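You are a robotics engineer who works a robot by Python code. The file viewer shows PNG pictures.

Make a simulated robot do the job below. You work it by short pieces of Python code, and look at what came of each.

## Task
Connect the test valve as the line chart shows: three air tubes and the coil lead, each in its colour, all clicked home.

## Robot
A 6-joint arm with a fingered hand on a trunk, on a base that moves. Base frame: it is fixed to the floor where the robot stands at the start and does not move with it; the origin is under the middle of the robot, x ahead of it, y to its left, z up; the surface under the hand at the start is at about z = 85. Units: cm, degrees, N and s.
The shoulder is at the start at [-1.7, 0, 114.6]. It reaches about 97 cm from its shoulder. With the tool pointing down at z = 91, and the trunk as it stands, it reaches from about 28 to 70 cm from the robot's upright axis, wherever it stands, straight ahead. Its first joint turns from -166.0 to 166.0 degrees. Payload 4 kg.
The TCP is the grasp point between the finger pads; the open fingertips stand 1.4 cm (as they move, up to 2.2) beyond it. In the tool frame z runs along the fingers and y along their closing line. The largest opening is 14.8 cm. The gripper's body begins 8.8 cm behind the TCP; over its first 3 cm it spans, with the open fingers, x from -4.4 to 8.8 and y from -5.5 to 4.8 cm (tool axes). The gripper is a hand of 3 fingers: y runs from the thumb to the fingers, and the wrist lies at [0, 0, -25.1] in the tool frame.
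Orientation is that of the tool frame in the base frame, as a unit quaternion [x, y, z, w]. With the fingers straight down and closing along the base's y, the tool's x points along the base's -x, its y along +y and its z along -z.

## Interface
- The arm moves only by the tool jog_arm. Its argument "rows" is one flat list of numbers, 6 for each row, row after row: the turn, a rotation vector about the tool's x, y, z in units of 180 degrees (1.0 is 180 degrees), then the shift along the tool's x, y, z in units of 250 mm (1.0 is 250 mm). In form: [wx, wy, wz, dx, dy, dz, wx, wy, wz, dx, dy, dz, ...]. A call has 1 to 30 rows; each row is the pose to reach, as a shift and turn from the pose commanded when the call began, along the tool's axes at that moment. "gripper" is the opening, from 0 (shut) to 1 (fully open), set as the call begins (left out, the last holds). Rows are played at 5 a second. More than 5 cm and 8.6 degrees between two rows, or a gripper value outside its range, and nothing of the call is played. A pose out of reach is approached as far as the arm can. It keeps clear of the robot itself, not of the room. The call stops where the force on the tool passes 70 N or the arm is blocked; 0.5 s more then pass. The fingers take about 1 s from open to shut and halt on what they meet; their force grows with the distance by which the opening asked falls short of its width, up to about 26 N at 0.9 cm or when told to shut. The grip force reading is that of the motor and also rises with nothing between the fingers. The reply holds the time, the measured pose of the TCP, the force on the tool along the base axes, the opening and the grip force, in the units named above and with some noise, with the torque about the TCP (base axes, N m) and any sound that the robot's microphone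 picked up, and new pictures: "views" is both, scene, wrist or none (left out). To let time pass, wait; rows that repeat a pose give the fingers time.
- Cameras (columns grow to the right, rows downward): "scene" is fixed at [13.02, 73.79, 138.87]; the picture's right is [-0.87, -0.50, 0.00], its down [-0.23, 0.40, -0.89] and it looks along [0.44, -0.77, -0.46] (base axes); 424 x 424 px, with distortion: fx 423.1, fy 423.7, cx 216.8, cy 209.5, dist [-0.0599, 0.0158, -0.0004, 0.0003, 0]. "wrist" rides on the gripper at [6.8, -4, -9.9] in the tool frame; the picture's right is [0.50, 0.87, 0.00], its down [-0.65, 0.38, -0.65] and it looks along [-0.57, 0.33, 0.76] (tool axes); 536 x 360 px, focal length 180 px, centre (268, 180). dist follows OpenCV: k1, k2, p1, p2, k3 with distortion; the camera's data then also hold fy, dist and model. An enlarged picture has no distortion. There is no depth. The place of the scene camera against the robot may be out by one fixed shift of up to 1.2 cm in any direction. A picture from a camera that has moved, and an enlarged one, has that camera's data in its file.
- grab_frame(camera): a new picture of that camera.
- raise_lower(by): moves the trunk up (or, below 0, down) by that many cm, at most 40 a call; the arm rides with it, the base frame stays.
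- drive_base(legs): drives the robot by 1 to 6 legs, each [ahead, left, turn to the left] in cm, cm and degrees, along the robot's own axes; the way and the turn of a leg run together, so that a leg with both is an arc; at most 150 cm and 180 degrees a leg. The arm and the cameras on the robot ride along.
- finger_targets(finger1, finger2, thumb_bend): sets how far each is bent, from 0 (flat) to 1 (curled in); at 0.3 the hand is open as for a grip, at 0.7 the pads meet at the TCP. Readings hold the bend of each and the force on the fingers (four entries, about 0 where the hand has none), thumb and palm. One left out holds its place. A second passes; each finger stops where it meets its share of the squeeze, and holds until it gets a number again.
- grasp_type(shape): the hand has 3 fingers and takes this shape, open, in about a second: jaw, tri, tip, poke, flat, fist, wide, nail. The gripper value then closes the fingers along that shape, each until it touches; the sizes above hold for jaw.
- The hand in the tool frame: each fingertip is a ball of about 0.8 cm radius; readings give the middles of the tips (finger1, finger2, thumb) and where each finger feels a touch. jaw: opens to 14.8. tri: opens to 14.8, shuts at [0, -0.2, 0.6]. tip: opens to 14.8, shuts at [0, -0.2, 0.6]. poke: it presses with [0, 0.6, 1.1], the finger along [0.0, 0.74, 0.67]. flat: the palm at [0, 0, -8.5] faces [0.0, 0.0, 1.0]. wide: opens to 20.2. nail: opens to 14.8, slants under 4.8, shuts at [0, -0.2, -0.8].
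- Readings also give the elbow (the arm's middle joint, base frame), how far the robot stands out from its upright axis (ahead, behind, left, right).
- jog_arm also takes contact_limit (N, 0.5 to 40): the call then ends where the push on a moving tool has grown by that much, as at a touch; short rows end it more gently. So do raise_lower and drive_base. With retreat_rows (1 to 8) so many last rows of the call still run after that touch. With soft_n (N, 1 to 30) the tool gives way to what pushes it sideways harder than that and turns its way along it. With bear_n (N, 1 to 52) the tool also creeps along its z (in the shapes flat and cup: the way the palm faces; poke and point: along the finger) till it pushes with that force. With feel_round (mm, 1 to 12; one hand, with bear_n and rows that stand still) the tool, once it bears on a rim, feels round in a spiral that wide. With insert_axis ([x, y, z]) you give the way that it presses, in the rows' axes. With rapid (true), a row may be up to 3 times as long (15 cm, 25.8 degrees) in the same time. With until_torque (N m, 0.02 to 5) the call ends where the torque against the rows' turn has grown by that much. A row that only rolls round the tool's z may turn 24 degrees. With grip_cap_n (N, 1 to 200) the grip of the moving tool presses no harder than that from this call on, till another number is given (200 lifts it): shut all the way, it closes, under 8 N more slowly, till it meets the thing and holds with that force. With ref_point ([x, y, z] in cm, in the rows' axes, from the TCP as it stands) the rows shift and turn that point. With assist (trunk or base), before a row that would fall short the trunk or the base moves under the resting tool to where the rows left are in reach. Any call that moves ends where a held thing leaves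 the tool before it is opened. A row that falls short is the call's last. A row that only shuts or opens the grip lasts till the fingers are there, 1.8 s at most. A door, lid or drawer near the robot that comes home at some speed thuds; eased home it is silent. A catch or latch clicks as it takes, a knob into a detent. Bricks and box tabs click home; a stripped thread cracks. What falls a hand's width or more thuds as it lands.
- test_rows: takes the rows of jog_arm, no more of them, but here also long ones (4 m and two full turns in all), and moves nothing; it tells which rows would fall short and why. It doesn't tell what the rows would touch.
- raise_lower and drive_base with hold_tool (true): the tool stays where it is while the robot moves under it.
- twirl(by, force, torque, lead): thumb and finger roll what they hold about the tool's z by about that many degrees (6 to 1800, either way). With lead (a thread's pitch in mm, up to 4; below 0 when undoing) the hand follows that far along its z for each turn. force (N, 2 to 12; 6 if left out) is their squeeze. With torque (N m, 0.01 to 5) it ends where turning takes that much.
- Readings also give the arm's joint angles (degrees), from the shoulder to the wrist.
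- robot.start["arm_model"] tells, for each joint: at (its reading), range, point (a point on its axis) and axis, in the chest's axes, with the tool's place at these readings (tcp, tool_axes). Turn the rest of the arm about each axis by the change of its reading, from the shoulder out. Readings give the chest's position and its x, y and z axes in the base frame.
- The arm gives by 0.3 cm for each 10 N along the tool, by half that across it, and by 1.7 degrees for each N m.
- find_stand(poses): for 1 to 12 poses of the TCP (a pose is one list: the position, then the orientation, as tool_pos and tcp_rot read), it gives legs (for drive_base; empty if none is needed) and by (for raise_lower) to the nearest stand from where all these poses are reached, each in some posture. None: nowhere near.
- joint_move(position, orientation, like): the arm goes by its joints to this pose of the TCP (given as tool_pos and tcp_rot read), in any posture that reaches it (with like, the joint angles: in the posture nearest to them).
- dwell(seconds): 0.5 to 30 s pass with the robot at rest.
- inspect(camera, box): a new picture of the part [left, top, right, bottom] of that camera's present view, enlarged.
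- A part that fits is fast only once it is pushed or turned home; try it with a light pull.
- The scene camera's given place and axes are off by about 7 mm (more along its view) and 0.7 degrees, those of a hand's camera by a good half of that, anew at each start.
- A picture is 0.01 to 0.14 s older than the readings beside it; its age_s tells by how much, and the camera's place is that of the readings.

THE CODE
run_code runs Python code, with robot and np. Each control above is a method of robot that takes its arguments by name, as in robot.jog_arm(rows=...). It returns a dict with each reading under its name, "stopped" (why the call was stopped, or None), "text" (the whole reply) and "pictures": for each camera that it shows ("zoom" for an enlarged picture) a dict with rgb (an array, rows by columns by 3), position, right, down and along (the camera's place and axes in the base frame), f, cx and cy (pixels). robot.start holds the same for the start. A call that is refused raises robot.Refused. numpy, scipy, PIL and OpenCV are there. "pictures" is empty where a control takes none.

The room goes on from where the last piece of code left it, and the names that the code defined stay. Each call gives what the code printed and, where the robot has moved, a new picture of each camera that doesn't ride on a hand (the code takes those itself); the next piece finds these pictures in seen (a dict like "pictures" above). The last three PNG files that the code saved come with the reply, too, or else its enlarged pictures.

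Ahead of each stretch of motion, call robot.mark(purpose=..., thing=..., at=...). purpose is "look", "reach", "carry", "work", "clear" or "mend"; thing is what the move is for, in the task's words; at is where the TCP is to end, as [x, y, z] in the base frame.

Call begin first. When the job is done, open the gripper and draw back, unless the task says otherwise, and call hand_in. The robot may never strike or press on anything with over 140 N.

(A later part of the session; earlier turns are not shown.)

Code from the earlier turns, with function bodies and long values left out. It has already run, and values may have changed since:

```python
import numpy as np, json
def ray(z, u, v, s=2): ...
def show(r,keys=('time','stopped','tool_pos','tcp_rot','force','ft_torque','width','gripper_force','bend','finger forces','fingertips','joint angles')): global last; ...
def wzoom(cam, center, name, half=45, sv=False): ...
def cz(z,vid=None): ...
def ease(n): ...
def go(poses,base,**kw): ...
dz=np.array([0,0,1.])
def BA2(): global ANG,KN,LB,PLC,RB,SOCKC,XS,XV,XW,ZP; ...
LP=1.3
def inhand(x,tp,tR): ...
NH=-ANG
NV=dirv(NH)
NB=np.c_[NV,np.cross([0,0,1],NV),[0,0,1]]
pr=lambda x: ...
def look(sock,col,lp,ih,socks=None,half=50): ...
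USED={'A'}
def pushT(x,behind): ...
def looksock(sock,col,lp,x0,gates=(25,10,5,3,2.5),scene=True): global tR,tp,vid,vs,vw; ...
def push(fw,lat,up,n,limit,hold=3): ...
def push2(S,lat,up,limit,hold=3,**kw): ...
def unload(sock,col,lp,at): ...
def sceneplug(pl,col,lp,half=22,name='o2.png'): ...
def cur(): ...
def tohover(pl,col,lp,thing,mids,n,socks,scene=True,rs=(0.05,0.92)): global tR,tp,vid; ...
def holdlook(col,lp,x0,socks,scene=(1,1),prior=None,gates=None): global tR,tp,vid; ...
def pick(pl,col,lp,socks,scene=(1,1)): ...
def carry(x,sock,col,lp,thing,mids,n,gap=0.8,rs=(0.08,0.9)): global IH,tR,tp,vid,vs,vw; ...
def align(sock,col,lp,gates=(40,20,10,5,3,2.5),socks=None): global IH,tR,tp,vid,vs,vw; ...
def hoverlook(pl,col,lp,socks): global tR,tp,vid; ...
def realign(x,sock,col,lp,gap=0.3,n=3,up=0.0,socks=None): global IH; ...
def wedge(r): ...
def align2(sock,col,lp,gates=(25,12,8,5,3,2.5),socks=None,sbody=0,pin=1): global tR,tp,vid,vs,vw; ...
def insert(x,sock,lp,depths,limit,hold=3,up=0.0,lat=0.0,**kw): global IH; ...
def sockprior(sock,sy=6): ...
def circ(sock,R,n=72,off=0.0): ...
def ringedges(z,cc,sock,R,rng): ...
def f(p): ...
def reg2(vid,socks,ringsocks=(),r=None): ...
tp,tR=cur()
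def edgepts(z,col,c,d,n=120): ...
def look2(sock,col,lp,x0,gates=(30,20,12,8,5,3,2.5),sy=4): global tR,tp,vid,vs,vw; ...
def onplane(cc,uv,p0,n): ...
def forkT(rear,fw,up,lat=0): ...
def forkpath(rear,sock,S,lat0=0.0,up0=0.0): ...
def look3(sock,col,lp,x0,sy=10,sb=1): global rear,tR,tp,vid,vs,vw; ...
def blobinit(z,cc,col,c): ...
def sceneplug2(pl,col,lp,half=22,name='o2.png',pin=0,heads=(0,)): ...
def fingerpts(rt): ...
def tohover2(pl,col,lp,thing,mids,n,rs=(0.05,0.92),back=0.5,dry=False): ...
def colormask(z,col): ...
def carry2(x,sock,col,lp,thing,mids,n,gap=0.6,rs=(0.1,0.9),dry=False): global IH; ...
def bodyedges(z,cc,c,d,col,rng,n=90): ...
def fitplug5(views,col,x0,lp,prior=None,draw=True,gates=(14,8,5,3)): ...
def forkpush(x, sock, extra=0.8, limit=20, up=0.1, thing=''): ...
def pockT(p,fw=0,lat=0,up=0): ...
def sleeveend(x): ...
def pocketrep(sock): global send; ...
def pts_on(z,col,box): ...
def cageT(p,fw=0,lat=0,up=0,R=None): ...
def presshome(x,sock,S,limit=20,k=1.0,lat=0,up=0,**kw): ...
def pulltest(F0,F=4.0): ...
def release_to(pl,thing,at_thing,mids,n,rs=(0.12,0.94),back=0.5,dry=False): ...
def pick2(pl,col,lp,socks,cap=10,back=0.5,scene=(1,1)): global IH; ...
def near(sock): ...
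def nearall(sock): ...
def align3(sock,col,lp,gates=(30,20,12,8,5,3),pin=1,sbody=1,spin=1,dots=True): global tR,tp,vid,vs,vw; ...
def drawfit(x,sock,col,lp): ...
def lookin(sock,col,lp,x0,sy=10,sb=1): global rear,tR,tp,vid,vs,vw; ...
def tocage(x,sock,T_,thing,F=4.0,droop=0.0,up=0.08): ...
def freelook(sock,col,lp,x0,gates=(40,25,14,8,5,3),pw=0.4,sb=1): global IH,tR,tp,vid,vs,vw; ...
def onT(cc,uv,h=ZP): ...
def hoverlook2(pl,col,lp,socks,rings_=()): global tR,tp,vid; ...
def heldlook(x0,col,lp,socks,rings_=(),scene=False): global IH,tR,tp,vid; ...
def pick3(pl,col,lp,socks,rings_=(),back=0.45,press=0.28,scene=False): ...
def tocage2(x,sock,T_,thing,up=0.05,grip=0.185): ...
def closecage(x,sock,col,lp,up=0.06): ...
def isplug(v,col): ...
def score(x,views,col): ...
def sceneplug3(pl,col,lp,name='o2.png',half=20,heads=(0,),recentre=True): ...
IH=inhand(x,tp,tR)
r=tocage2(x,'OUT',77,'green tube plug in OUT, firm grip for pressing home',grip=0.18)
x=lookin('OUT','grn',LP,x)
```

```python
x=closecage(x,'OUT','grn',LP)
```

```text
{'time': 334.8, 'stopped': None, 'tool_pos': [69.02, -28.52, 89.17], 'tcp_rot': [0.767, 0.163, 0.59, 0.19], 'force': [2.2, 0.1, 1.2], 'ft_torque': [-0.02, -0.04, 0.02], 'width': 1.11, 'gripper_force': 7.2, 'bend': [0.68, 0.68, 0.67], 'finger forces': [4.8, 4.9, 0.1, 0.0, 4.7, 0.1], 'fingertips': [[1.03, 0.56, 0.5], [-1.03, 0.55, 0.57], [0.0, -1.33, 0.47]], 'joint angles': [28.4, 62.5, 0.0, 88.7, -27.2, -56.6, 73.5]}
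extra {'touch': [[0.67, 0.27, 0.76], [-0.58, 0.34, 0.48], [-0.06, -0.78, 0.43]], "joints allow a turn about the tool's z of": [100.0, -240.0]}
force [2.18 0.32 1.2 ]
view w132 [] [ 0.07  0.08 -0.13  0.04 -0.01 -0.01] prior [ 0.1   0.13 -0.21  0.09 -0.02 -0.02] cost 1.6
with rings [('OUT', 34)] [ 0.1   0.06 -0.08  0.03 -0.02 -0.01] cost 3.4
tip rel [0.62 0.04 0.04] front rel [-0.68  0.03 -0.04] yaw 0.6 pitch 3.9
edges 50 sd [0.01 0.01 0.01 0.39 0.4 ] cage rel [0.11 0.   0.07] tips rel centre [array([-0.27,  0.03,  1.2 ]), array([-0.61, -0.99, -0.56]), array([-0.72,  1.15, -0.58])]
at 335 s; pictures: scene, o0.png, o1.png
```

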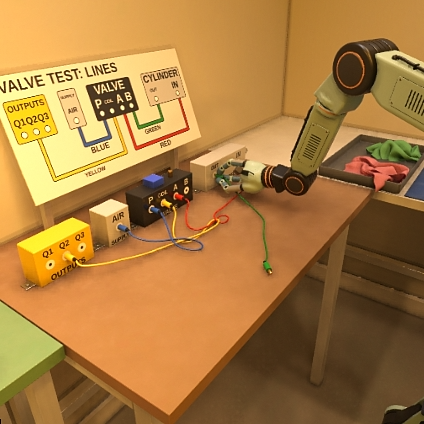

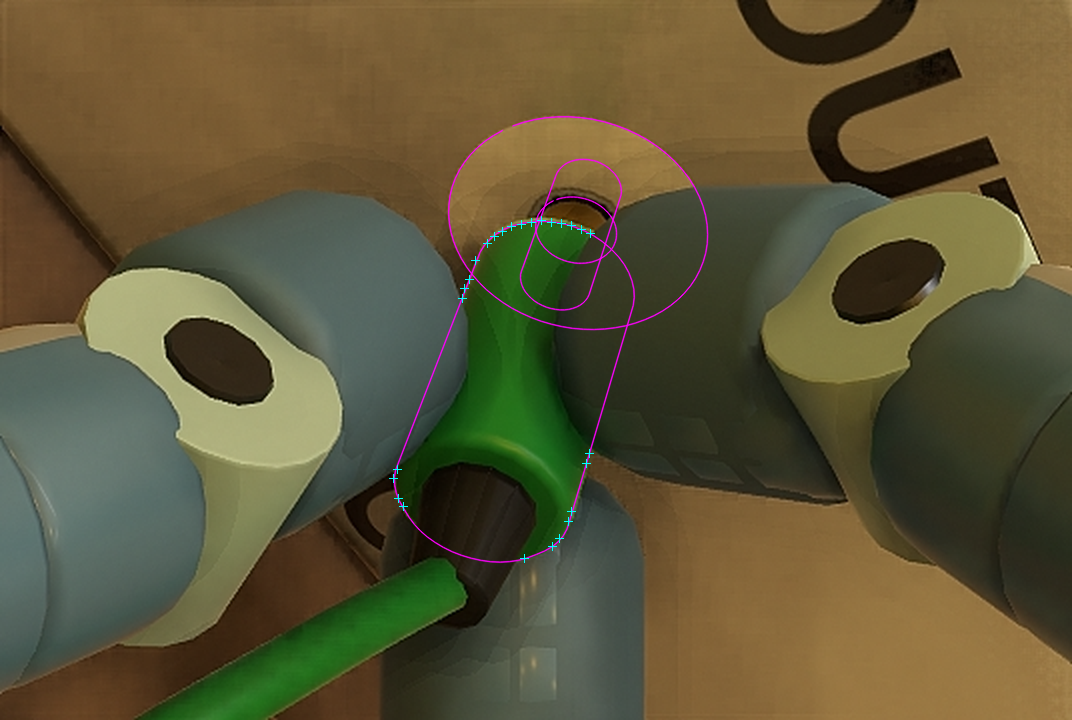

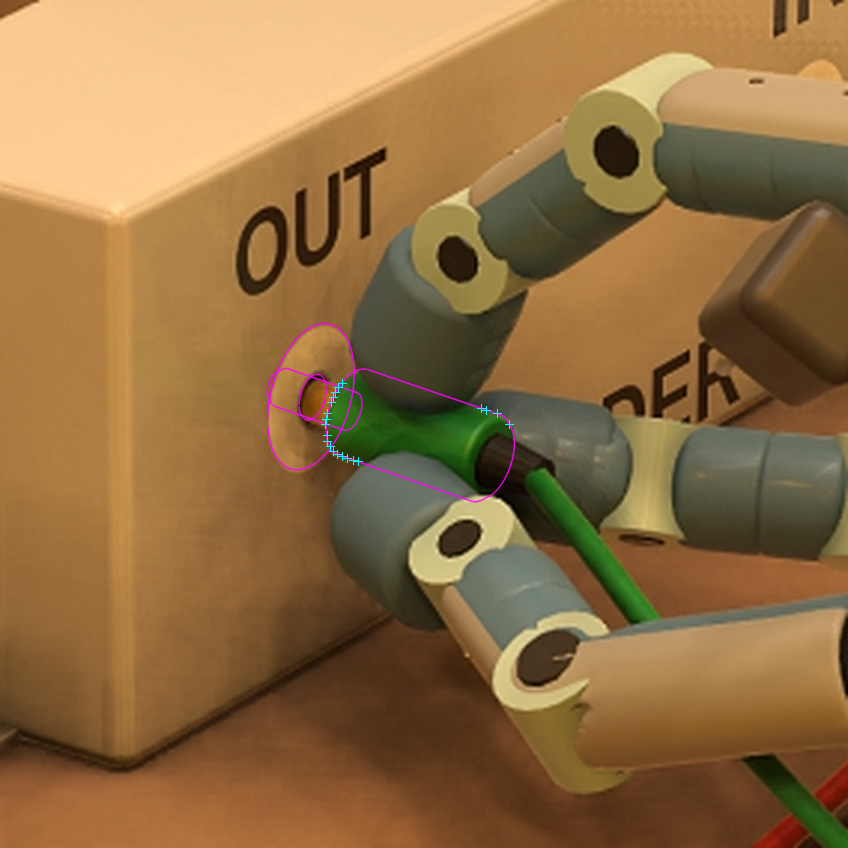

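```python
robot.mark(purpose='work',thing='green tube plug into OUT, press home',at=[float(v) for v in tp+NV*0.7])
r=presshome(x,'OUT',[0.04,0.12,0.27,0.47,0.68,0.88,1.06,1.22,1.35,1.44],limit=22,k=0.8,up=0.02,grip_cap_n=200)
F=-(NB.T@np.array(r.get('mean force',r['force'])))[0]
x=lookin('OUT','grn',LP,np.r_[x[:3]+NV*0.68+dz*0.08,NH,0])
```

```text
{'time': 337.5, 'stopped': None, 'tool_pos': [69.98, -28.49, 89.41], 'tcp_rot': [0.783, 0.165, 0.57, 0.189], 'force': [-9.7, 1.5, 1.4], 'ft_torque': [0.0, -0.02, 0.03], 'width': 1.17, 'gripper_force': 25.8, 'bend': [0.7, 0.69, 0.67], 'finger forces': [24.6, 25.1, 0.0, 0.1, 25.6, 0.0], 'fingertips': [[0.92, 0.5, 0.41], [-1.01, 0.48, 0.47], [0.01, -1.28, 0.47]], 'joint angles': [27.6, 61.4, 0.0, 87.3, -27.4, -51.2, 74.6]}
extra {'mean force': [-9.98, 1.45, 1.73], 'touch': [[0.49, 0.27, 0.45], [-0.61, 0.31, 0.41], [0.02, -0.62, 0.49]], "joints allow a turn about the tool's z of": [90.0, -240.0], 'heard': 'snap'}
force [-10.08   0.43   1.73] heard snap
view w133 [] [ 0.08  0.08 -0.12 -0.07 -0.01  0.05] prior [ 0.13  0.13 -0.19 -0.17 -0.03  0.12] cost 2.3
with rings [('OUT', 18)] [ 0.03 -0.02 -0.09 -0.09 -0.01  0.03] cost 4.3
tip rel [1.3 0.  0. ] front rel [0.   0.01 0.02] yaw -0.3 pitch -0.8
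edges 41 sd [0.01 0.01 0.01 0.42 0.42] cage rel [0.29 0.02 0.06] tips rel centre [array([-0.15,  0.05,  1.12]), array([-0.58, -0.9 , -0.51]), array([-0.55,  1.13, -0.51])]
at 338 s; pictures: scene, o0.png, o1.png
```

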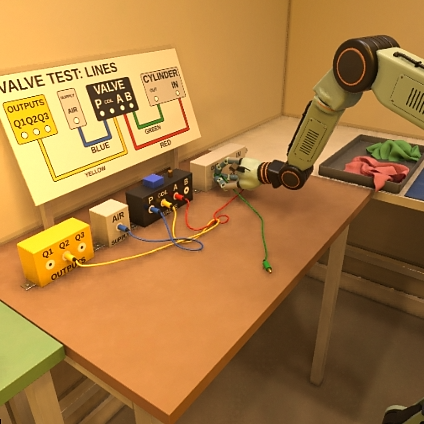

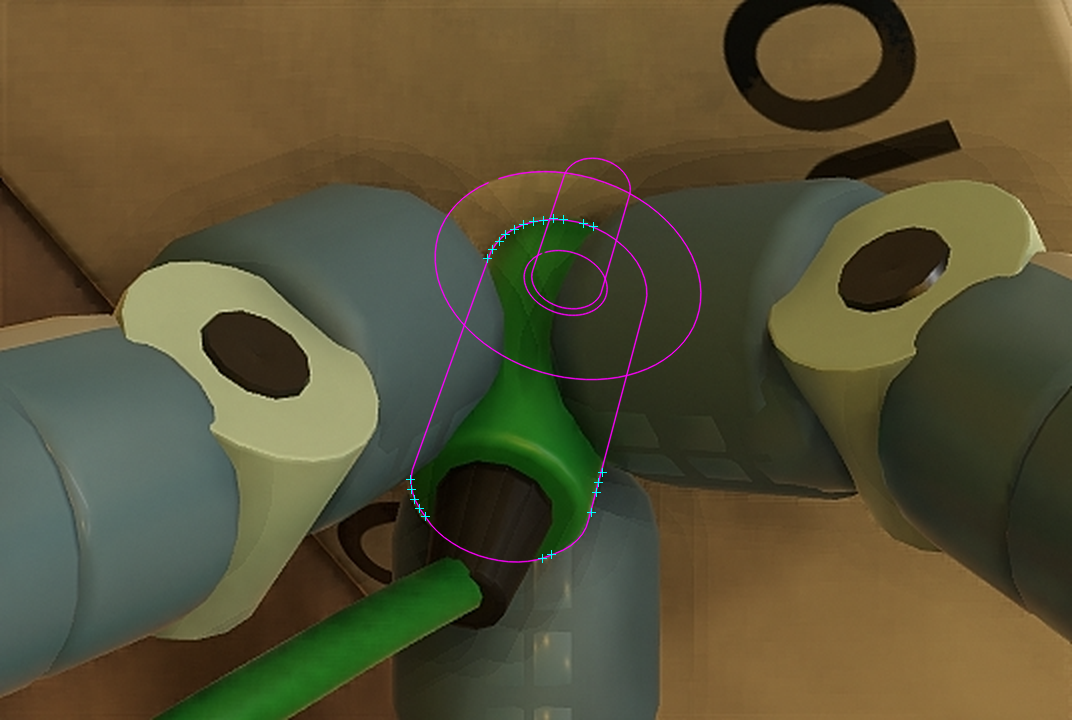

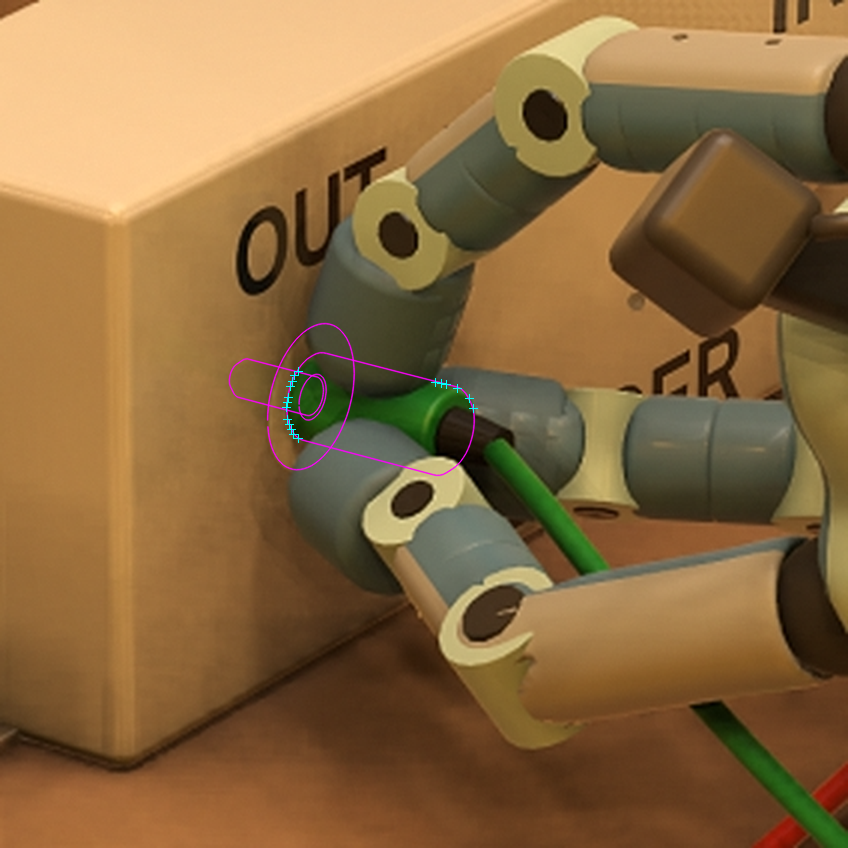

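```python
robot.mark(purpose='work',thing='green tube plug in OUT, light pull to check',at=[float(v) for v in tp-NV*0.2])
r=pulltest(F,4.5)
x=lookin('OUT','grn',LP,x)
zs=wzoom('scene',(267,266),'t',half=30);cc=cz(zs);o,d=ray(cc,424,424);c=o+d*(ZP-o[2])/d[2];print(c)
pl=sceneplug3(np.r_[c[:2],135],'grn',LP,heads=(-8,0,8))
```

```text
{'time': 338.8, 'stopped': None, 'tool_pos': [69.73, -28.67, 89.62], 'tcp_rot': [0.782, 0.164, 0.571, 0.19], 'force': [4.2, -1.2, 0.8], 'ft_torque': [0.01, -0.04, 0.02], 'width': 1.16, 'gripper_force': 26.3, 'bend': [0.7, 0.69, 0.67], 'finger forces': [23.1, 24.2, 0.0, 0.1, 23.5, 0.0], 'fingertips': [[0.92, 0.5, 0.41], [-1.0, 0.65, 0.52], [0.01, -1.28, 0.47]], 'joint angles': [27.7, 61.3, 0.0, 87.8, -27.3, -51.9, 74.4]}
extra {'mean force': [4.02, -0.95, 0.47], 'touch': [[0.39, 0.26, 0.44], [-0.52, 0.38, 0.49], [0.03, -0.72, 0.37]], "joints allow a turn about the tool's z of": [90.0, -240.0]}
force [ 4.1  -0.54  0.47] heard None
view w134 [] [ 0.   -0.08  0.03 -0.04  0.03 -0.08] prior [ 0.   -0.12  0.05 -0.1   0.08 -0.19] cost 1.4
with rings [('OUT', 20)] [ 0.02 -0.02  0.   -0.03  0.04 -0.07] cost 2.8
tip rel [1.35 0.04 0.04] front rel [0.05 0.   0.03] yaw 1.6 pitch 0.7
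edges 39 sd [0.01 0.01 0.01 0.41 0.38] cage rel [0.09 0.14 0.14] tips rel centre [array([-0.36,  0.15,  1.19]), array([-0.7 , -0.94, -0.37]), array([-0.75,  1.23, -0.45])]
[41.23  2.4  85.72]
grn 25 [ 41.3    2.38  85.72 131.31  -0.05]
at 339 s; pictures: scene, o0.png, o1.png, o2.png
```

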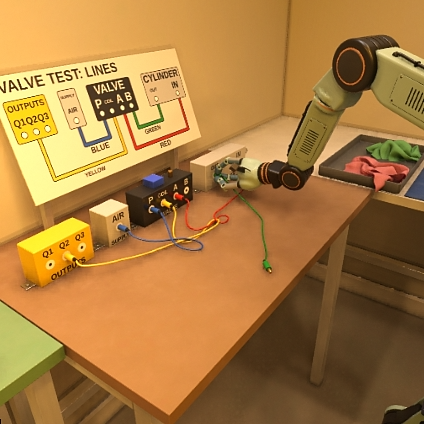

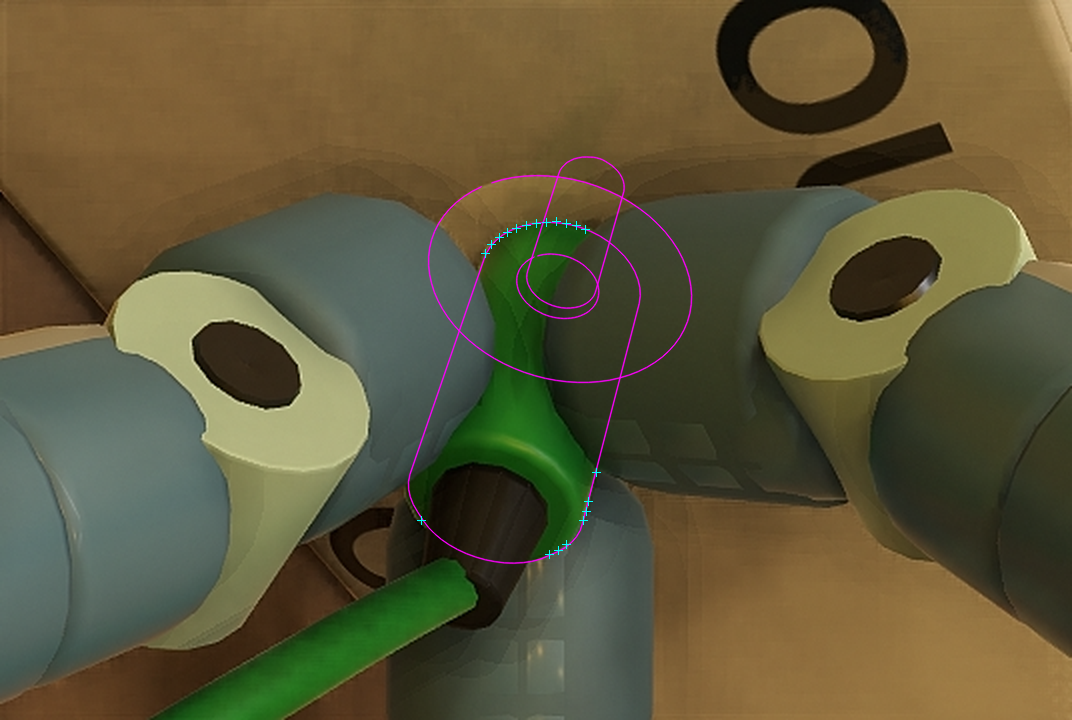

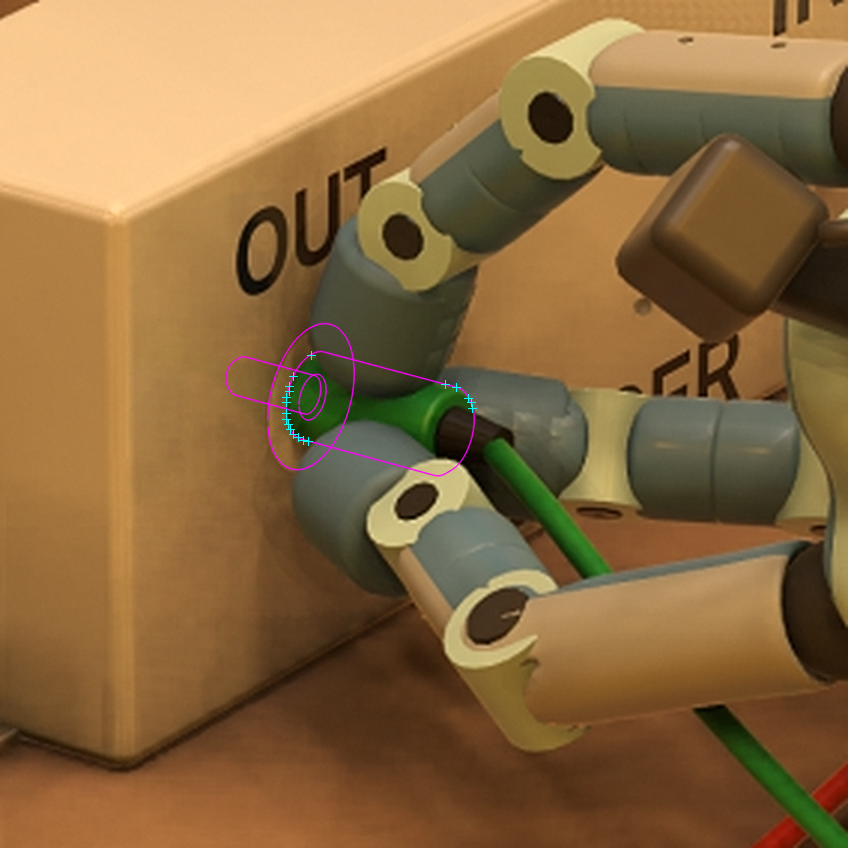

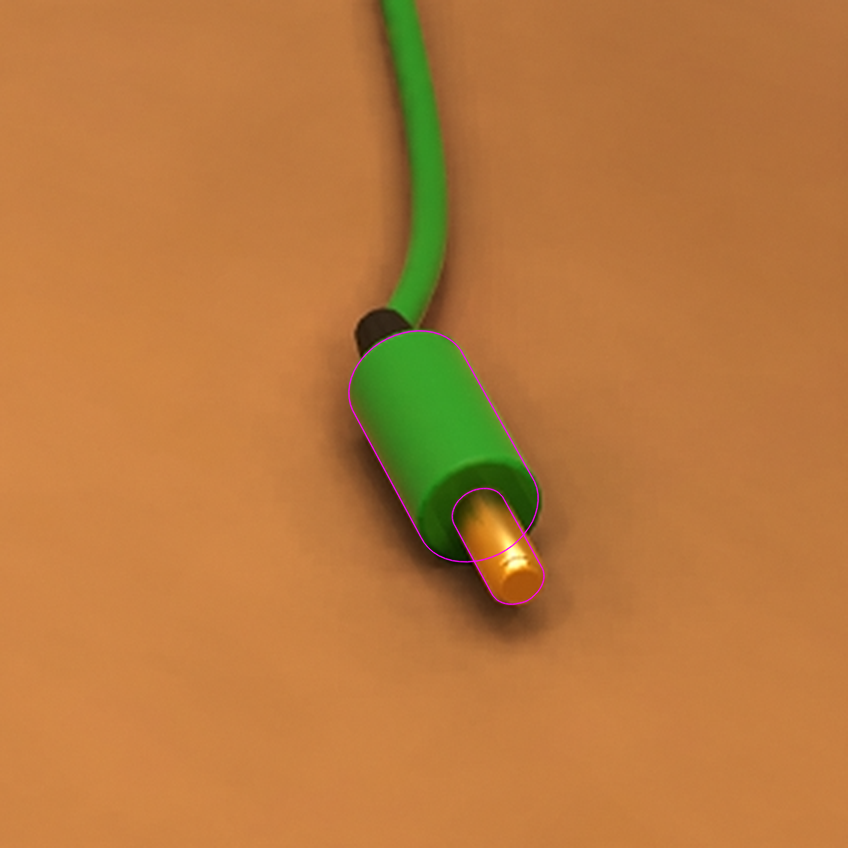

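```python
ease_old=ease
def ease_flat(n,a=0.22):
    t=np.linspace(0,1,2001);v=np.clip(np.minimum(t,1-t)/a,0,1);v=v*v*(3-2*v);s=np.cumsum(v);s/=s[-1]
    return np.interp(np.arange(1,n+1)/n,t,s)
ease=ease_flat
release_to(pl,'green tube, second plug','green tube plug in OUT',[(-7,0.5,6),(2,-2.5,9)],26,rs=(0.02,0.97),back=0.5,dry=True)
```

```text
joints min [  13.   52.    0.   81. -151.  -89.   73.    0.] max [ 39.  61.   0.  97. -27. -52.  95.   0.] step [ 3.  1.  0.  2. 10.  3.  3.  0.]
every row is in reach
fingertips at the last pose, as now bent (base frame): [[40.9, 2.6, 89.7], [42.2, 2.6, 88.3], [40.7, 1.2, 88.3]]
path [[68.0, -28.0, 90.0], [64.0, -27.0, 92.0], [60.0, -22.0, 94.0], [56.0, -17.0, 95.0], [52.0, -12.0, 95.0], [48.0, -7.0, 95.0], [45.0, -2.0, 93.0], [42.0, 1.0, 90.0], [42.0, 2.0, 89.0]] max step 2.1370696081177023
at 339 s; pictures: scene
```

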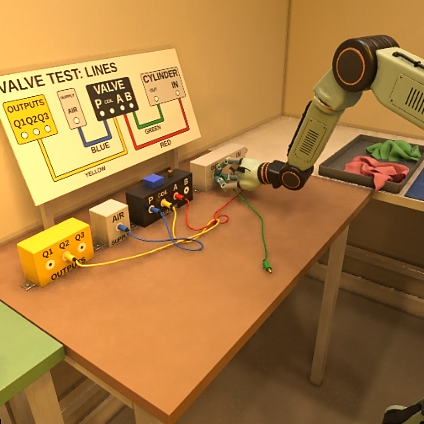

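```python
r=release_to(pl,'green tube, second plug','green tube plug in OUT',[(-7,0.5,6),(2,-2.5,9)],26,rs=(0.02,0.97),back=0.5)
pl=hoverlook2(pl,'grn',LP,[],[])
```

```text
joints min [  13.   52.    0.   81. -151.  -89.   73.    0.] max [ 39.  61.   0.  97. -27. -52.  95.   0.] step [ 3.  1.  0.  2. 10.  3.  3.  0.]
every row is in reach
fingertips at the last pose, as now bent (base frame): [[40.9, 2.6, 89.7], [42.2, 2.6, 88.3], [40.7, 1.2, 88.3]]
path [[68.0, -28.0, 90.0], [64.0, -27.0, 92.0], [60.0, -22.0, 94.0], [56.0, -17.0, 95.0], [52.0, -12.0, 95.0], [48.0, -7.0, 95.0], [45.0, -2.0, 93.0], [42.0, 1.0, 90.0], [42.0, 2.0, 89.0]] max step 2.1370696081177023
{'time': 341.0, 'stopped': None, 'tool_pos': [67.74, -28.27, 90.15], 'tcp_rot': [0.782, 0.165, 0.571, 0.188], 'force': [1.1, 0.6, -0.3], 'ft_torque': [0.0, -0.01, 0.0], 'width': 2.01, 'gripper_force': 0.0, 'bend': [0.65, 0.65, 0.64], 'finger forces': [0.1, 0.1, 0.0, 0.1, 0.1, 0.0], 'fingertips': [[1.53, 0.94, 0.59], [-1.48, 0.95, 0.67], [-0.04, -1.88, 0.62]], 'joint angles': [28.5, 58.9, 0.0, 92.9, -27.2, -54.4, 73.1]}
extra {"joints allow a turn about the tool's z of": [100.0, -240.0]}
{'time': 346.5, 'stopped': None, 'tool_pos': [41.5, 1.8, 89.06], 'tcp_rot': [0.143, 0.874, 0.294, -0.359], 'force': [0.3, 0.6, -0.4], 'ft_torque': [-0.03, 0.01, 0.04], 'width': 2.01, 'gripper_force': 0.0, 'bend': [0.65, 0.65, 0.64], 'finger forces': [0.0, 0.0, 0.0, 0.0, 0.0, 0.1], 'fingertips': [[1.53, 0.94, 0.59], [-1.48, 0.95, 0.67], [-0.04, -1.88, 0.62]], 'joint angles': [13.2, 56.0, 0.0, 81.3, -150.5, -87.2, 79.3]}
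extra {"joints allow a turn about the tool's z of": [90.0, -250.0]}
view w135 [] [-0.03 -0.01 -0.18  0.02 -0.01  0.  ] prior [-0.04 -0.02 -0.28  0.05 -0.01  0.  ] cost 1.6
plug [ 41.27   2.29  85.72 130.99   0.01] [0.   0.01 0.01 0.14 0.1 ]
pinch rel [-0.44  0.13  2.51] tips [array([-0.42, -1.43,  2.4 ]), array([-0.58,  1.74,  2.29])]
at 347 s; pictures: scene, o0.png
```

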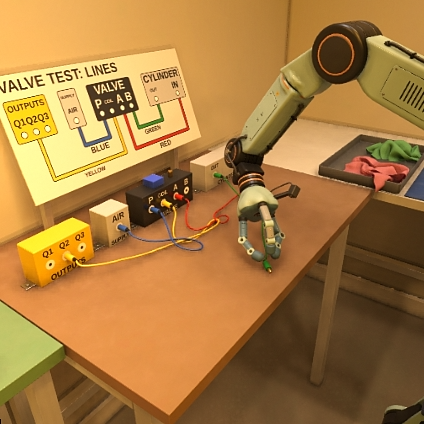

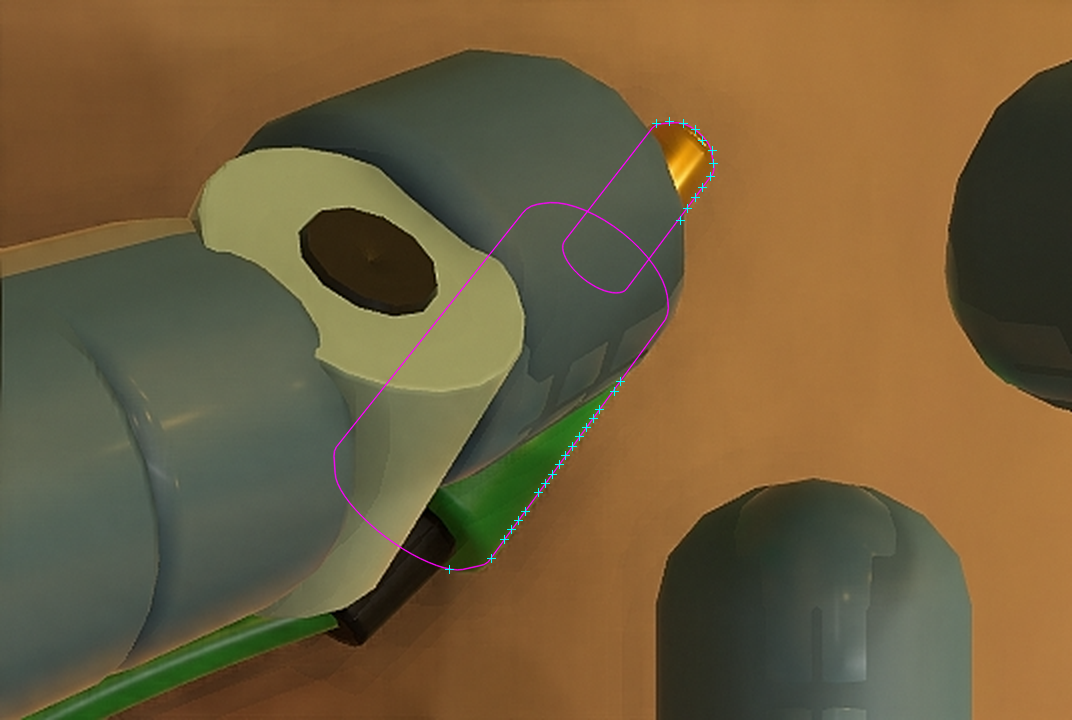

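```python
TP=[tp.copy()];PL=[pl.copy()]
for k in range(3):
    PL.append(hoverlook2(pl,'grn',LP,[],[]));TP.append(tp.copy())
TP=np.array(TP);PL=np.array(PL);print(TP,PL)
tp=TP.mean(0);pl=PL.mean(0)
x=pick3(pl,'grn',LP,[],[],back=0.5,scene=True)
```

```text
view w136 [] [-0.03 -0.01 -0.18  0.02 -0.01  0.  ] prior [-0.04 -0.02 -0.28  0.05 -0.01  0.  ] cost 1.6
plug [ 41.27   2.29  85.72 130.97   0.01] [0.   0.01 0.01 0.15 0.1 ]
pinch rel [-0.44  0.13  2.51] tips [array([-0.42, -1.43,  2.4 ]), array([-0.58,  1.74,  2.29])]
view w137 [] [-0.03 -0.01 -0.18  0.02 -0.01  0.  ] prior [-0.04 -0.02 -0.28  0.05 -0.01  0.  ] cost 1.6
plug [ 41.27   2.29  85.72 130.98   0.01] [0.   0.01 0.01 0.13 0.1 ]
pinch rel [-0.44  0.13  2.51] tips [array([-0.42, -1.43,  2.4 ]), array([-0.58,  1.74,  2.29])]
view w138 [] [-0.03 -0.01 -0.18  0.02 -0.01  0.  ] prior [-0.04 -0.02 -0.28  0.05 -0.01  0.  ] cost 1.6
plug [ 41.27   2.29  85.72 131.02   0.01] [0.   0.01 0.01 0.15 0.1 ]
pinch rel [-0.44  0.13  2.51] tips [array([-0.42, -1.43,  2.4 ]), array([-0.58,  1.74,  2.29])]
[[41.52  1.81 89.17]
 [41.52  1.81 89.17]
 [41.52  1.81 89.17]
 [41.52  1.81 89.17]] [[ 41.27   2.29 130.99]
 [ 41.27   2.29 130.97]
 [ 41.27   2.29 130.98]
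 [ 41.27   2.29 131.02]]
{'time': 348.5, 'stopped': None, 'tool_pos': [41.67, 1.82, 86.66], 'tcp_rot': [0.147, 0.875, 0.292, -0.357], 'force': [-1.3, -0.6, 9.4], 'ft_torque': [-0.06, 0.11, 0.02], 'width': 2.01, 'gripper_force': 0.0, 'bend': [0.65, 0.65, 0.65], 'finger forces': [0.0, 1.2, 0.0, 0.0, 7.6, 0.1], 'fingertips': [[1.53, 0.94, 0.59], [-1.38, 0.86, 0.47], [0.02, -1.64, 0.43]], 'joint angles': [13.1, 58.8, 0.0, 79.9, -150.4, -85.9, 79.0]}
extra {'touch': [None, [-2.08, 0.75, 1.12], [-0.47, -1.7, 1.37]], "joints allow a turn about the tool's z of": [90.0, -250.0]}
{'time': 349.2, 'stopped': None, 'tool_pos': [41.7, 1.91, 86.86], 'tcp_rot': [0.147, 0.875, 0.293, -0.357], 'force': [-1.0, -1.7, 4.1], 'ft_torque': [-0.02, 0.08, 0.01], 'width': 1.42, 'gripper_force': 8.4, 'bend': [0.68, 0.66, 0.66], 'finger forces': [0.0, 2.3, 0.1, 0.0, 6.2, 0.1], 'fingertips': [[1.08, 0.62, 0.51], [-1.15, 0.9, 0.47], [-0.02, -1.31, 0.44]], 'joint angles': [13.1, 58.9, 0.0, 79.8, -150.4, -85.8, 79.0]}
extra {'mean force': [-0.79, -1.27, 7.14], 'touch': [None, [-1.06, 0.36, 0.67], [-0.41, -1.17, 1.08]], "joints allow a turn about the tool's z of": [90.0, -250.0]}
(38.2, 2.48)
{'time': 350.1, 'stopped': None, 'tool_pos': [41.65, 1.99, 86.62], 'tcp_rot': [0.147, 0.875, 0.293, -0.357], 'force': [1.1, -1.3, 2.6], 'ft_torque': [-0.03, 0.03, 0.03], 'width': 0.68, 'gripper_force': 7.4, 'bend': [0.67, 0.67, 0.67], 'finger forces': [0.1, 6.1, 0.1, 0.0, 8.9, 0.0], 'fingertips': [[1.16, 0.74, 0.6], [-1.16, 0.92, 0.45], [-0.05, -1.22, 0.39]], 'joint angles': [13.1, 58.9, 0.0, 79.8, -150.3, -85.6, 78.9]}
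extra {'mean force': [-0.34, -0.73, 2.7], 'touch': [None, [-0.89, 0.43, 0.52], [-0.45, -0.93, 0.77]]}
(20.5, 2.41)
view w139 [] [ 0.    0.05 -0.09 -0.01 -0.   -0.04] prior [ 0.    0.08 -0.14 -0.01 -0.01 -0.11] cost 0.7
plug [ 41.35   2.52  85.75 133.93  -0.35] sd [0.   0.01 0.01 0.19 0.23]
in hand: centre [ 0.62 -0.14 -0.92] yaw 2.9 pitch -0.4 tips rel [array([0.66, 0.08, 1.71]), array([-0.57, -1.23,  0.22]), array([-0.68,  1.18,  0.17])]
at 350 s; pictures: scene, o0.png, o1.png
```

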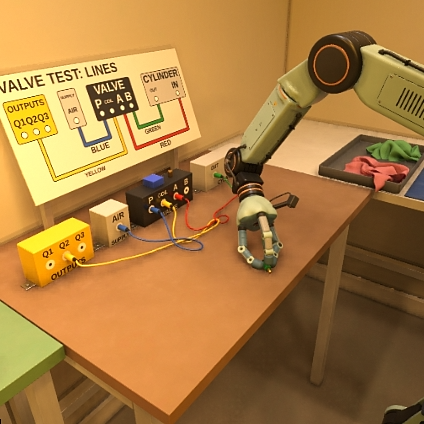

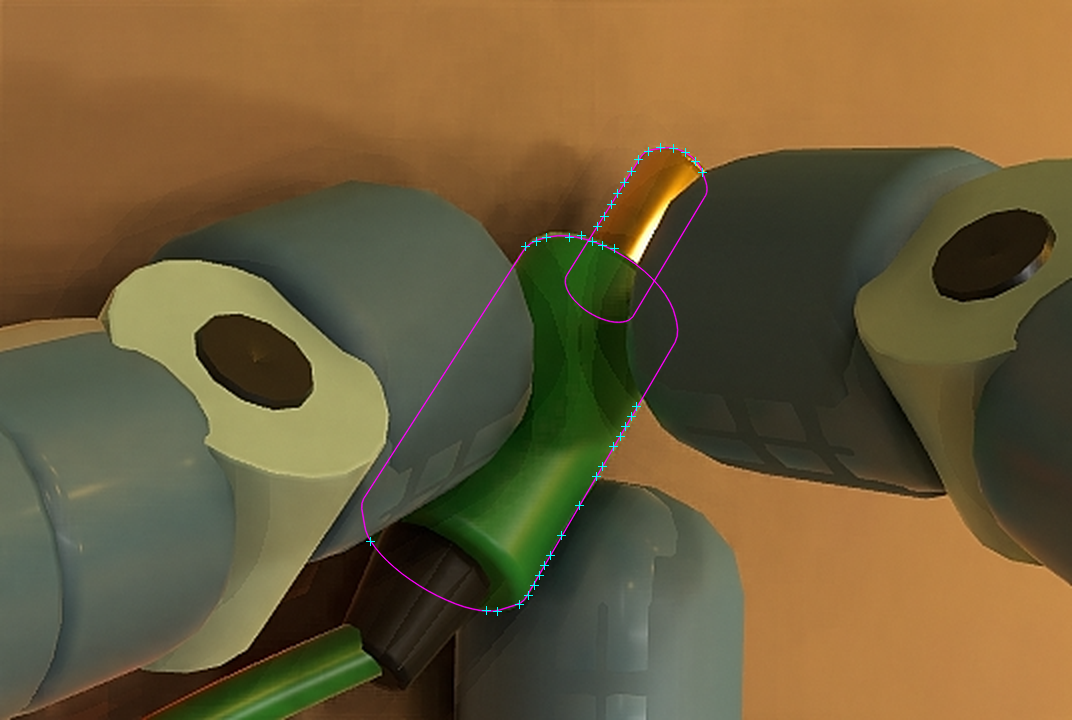

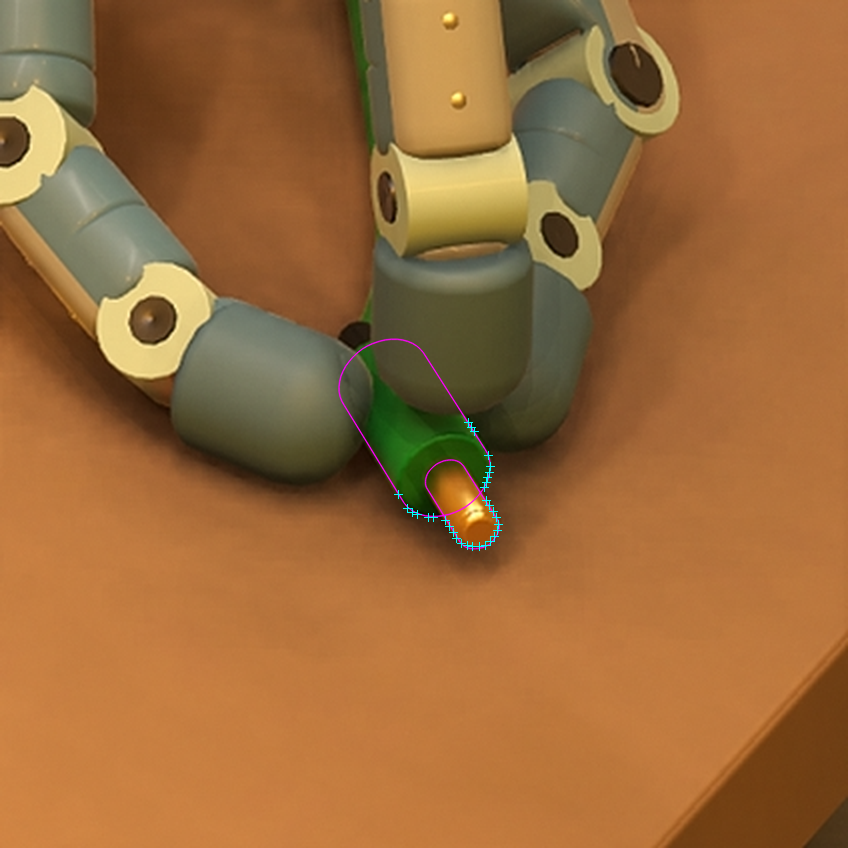

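```python
carry2(x,'B','grn',LP,'green tube, second plug to B',[(1,-1,9),(-10,0.5,3)],28,gap=0.5,rs=(0.04,0.92),dry=True)
r=carry2(x,'B','grn',LP,'green tube, second plug to B',[(1,-1,9),(-10,0.5,3)],28,gap=0.5,rs=(0.04,0.92))
x=align3('B','grn',LP)
```

```text
joints min [  13.   42.    0.   80. -150.  -86.   66.    0.] max [ 29.  59.   0. 109.  -8. -28.  93.   0.] step [ 3.  2.  0.  3. 14.  4.  7.  0.]
every row is in reach
fingertips at the last pose, as now bent (base frame): [[71.0, -15.2, 90.9], [69.6, -16.3, 89.4], [69.8, -13.9, 89.4]]
path [[41.7, 1.9, 87.0], [42.1, 1.5, 88.4], [43.7, 0.2, 90.5], [46.0, -1.6, 91.9], [48.5, -3.6, 92.6], [51.2, -5.5, 92.9], [53.9, -7.3, 92.9], [56.6, -9.1, 92.8], [59.4, -10.8, 92.4], [62.3, -12.3, 92.0], [65.3, -13.6, 91.4], [67.9, -14.5, 90.7], [69.4, -14.9, 90.3], [69.7, -14.9, 90.2]] max step 1.6414335540620366
joints min [  13.   42.    0.   80. -150.  -86.   66.    0.] max [ 29.  59.   0. 109.  -8. -28.  93.   0.] step [ 3.  2.  0.  3. 14.  4.  7.  0.]
every row is in reach
fingertips at the last pose, as now bent (base frame): [[71.0, -15.2, 90.9], [69.6, -16.3, 89.4], [69.8, -13.9, 89.4]]
path [[41.7, 1.9, 87.0], [42.1, 1.5, 88.4], [43.7, 0.2, 90.5], [46.0, -1.6, 91.9], [48.5, -3.6, 92.6], [51.2, -5.5, 92.9], [53.9, -7.3, 92.9], [56.6, -9.1, 92.8], [59.4, -10.8, 92.4], [62.3, -12.3, 92.0], [65.3, -13.6, 91.4], [67.9, -14.5, 90.7], [69.4, -14.9, 90.3], [69.7, -14.9, 90.2]] max step 1.6414335540620366
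{'time': 356.1, 'stopped': None, 'tool_pos': [69.75, -15.06, 90.17], 'tcp_rot': [0.87, 0.165, 0.438, 0.154], 'force': [0.1, -0.1, 0.7], 'ft_torque': [0.03, 0.02, 0.06], 'width': 0.77, 'gripper_force': 5.4, 'bend': [0.67, 0.68, 0.66], 'finger forces': [0.0, 4.9, 0.0, 0.2, 4.7, 0.1], 'fingertips': [[1.16, 0.74, 0.6], [-0.94, 0.88, 0.53], [0.02, -1.18, 0.52]], 'joint angles': [12.9, 48.9, 0.0, 97.1, -9.0, -27.7, 66.7]}
extra {'touch': [None, [-0.98, 0.33, 0.48], [-0.42, -0.8, 0.59]], "joints allow a turn about the tool's z of": [100.0, -240.0]}
wedge (21.8, 2.27)
view w140 [] [ 0.09 -0.04  0.01 -0.02  0.04  0.  ] prior [ 0.14 -0.06  0.01 -0.04  0.1   0.01] cost 0.7
with rings [('A', 55), ('B', 46)] [ 0.06  0.    0.01  0.03  0.01 -0.05] cost 7.7
predicted: tip rel [-0.52 -0.07 -0.01] front rel [-1.82 -0.07 -0.02] yaw 0.1 pitch 0.1
tip rel [-0.41 -0.03  0.01] front rel [-1.71 -0.03 -0.07] yaw 0.1 pitch 3.2
[0.01 0.01 0.01 0.23 0.23]
in hand [ 0.73 -0.09 -1.04] was [ 0.62 -0.14 -0.92]
at 356 s; pictures: scene, o0.png, o1.png
```

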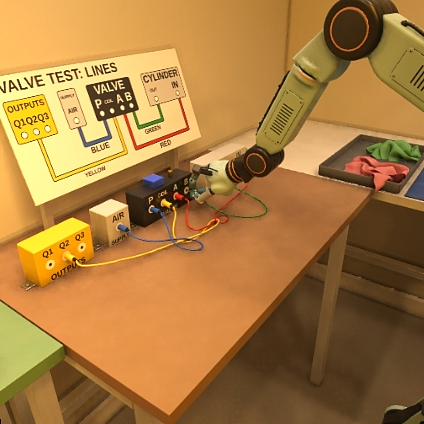

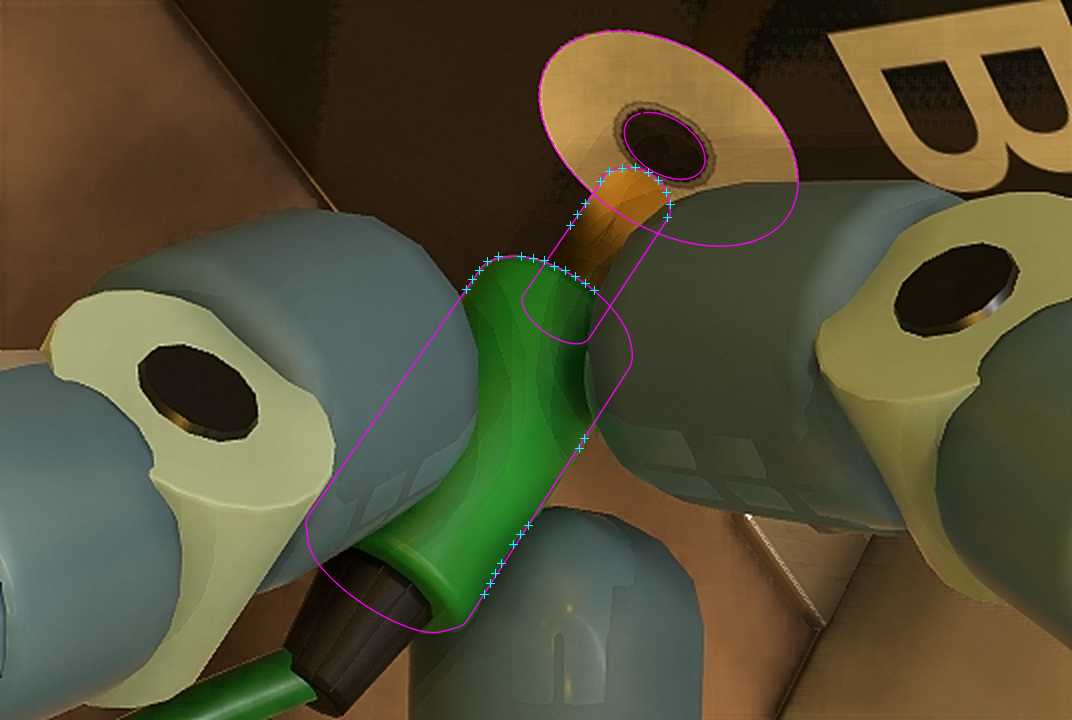

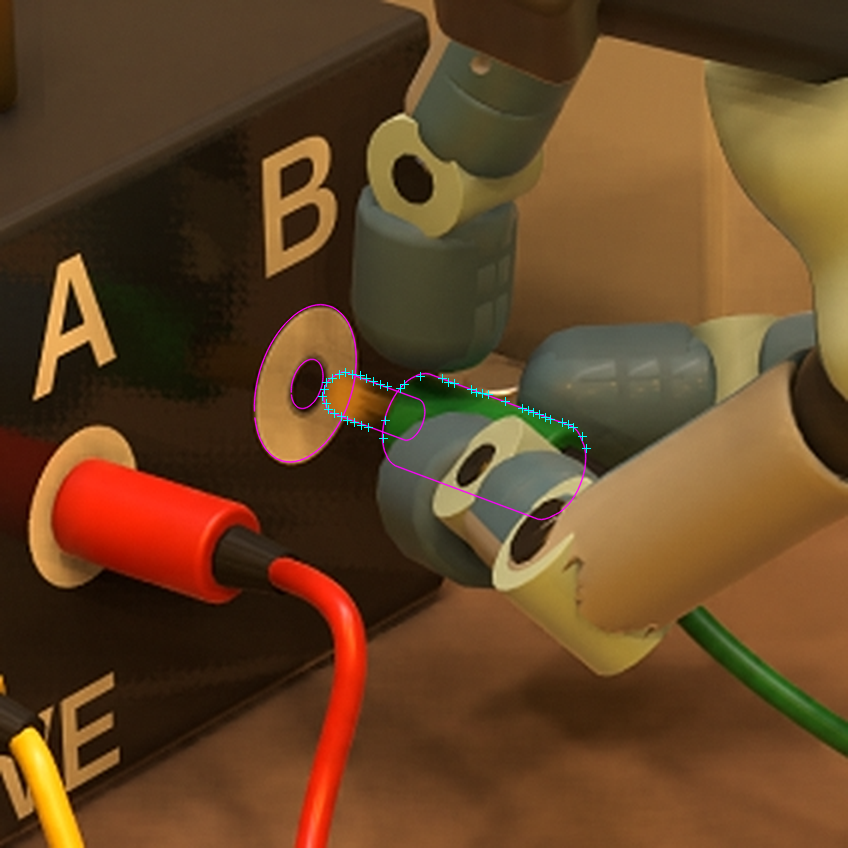

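```python
USED.add('B')
robot.mark(purpose='work',thing='green tube plug into B',at=[float(v) for v in tp+NV*1.0])
r=insert(x,'B',LP,[-0.3,-0.18,-0.07,0.04,0.14,0.24],limit=3.5,hold=1,grip_cap_n=14)
r=robot.finger_targets(finger1=0.693,finger2=0.75,thumb_bend=0.75);show(r);print(wedge(r))
x=align3('B','grn',LP,pin=0)
```

```text
{'time': 357.7, 'stopped': None, 'tool_pos': [70.36, -14.9, 90.37], 'tcp_rot': [0.883, 0.165, 0.415, 0.146], 'force': [-1.2, 0.5, 0.1], 'ft_torque': [0.02, -0.01, -0.05], 'width': 0.77, 'gripper_force': 4.7, 'bend': [0.67, 0.68, 0.66], 'finger forces': [0.1, 5.0, 0.1, 0.0, 4.9, 0.0], 'fingertips': [[1.16, 0.74, 0.6], [-0.94, 0.88, 0.53], [0.02, -1.18, 0.52]], 'joint angles': [12.7, 48.6, 0.0, 94.1, -11.1, -21.2, 69.1]}
extra {'touch': [None, [-0.92, 0.38, 0.48], [-0.36, -0.72, 0.6]], "joints allow a turn about the tool's z of": [100.0, -240.0]}
force (socket axes) [-1.24  0.38  0.1 ] heard None wedge (15.5, 2.27)
{'time': 358.6, 'stopped': None, 'tool_pos': [70.31, -14.86, 90.39], 'tcp_rot': [0.883, 0.167, 0.414, 0.145], 'force': [-1.1, 1.4, 0.1], 'ft_torque': [-0.03, 0.02, 0.0], 'width': 0.27, 'gripper_force': 6.5, 'bend': [0.69, 0.68, 0.69], 'finger forces': [0.0, 5.9, 0.1, 0.0, 6.5, 0.1], 'fingertips': [[0.86, 0.5, 0.63], [-0.96, 0.85, 0.51], [0.05, -1.08, 0.56]], 'joint angles': [12.7, 48.6, 0.0, 94.2, -11.2, -21.2, 69.1]}
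extra {'mean force': [-0.99, 0.5, 0.05], 'touch': [None, [-0.89, 0.38, 0.57], [-0.27, -0.69, 0.69]]}
(18.7, 2.18)
view w141 [] [-0.04  0.04 -0.01 -0.01  0.02  0.01] prior [-0.06  0.07 -0.02 -0.02  0.06  0.03] cost 0.3
with rings [('A', 55), ('B', 41)] [-0.05 -0.03 -0.05  0.07 -0.   -0.07] cost 7.7
predicted: tip rel [0.17 0.09 0.01] front rel [-1.13  0.09  0.01] yaw 0.0 pitch -0.2
tip rel [0.26 0.01 0.  ] front rel [-1.04  0.02 -0.  ] yaw -0.4 pitch 0.1
[0.01 0.02 0.02 0.53 0.65]
in hand [ 0.83 -0.16 -1.05] was [ 0.73 -0.09 -1.04]
at 359 s; pictures: scene, o0.png, o1.png
```

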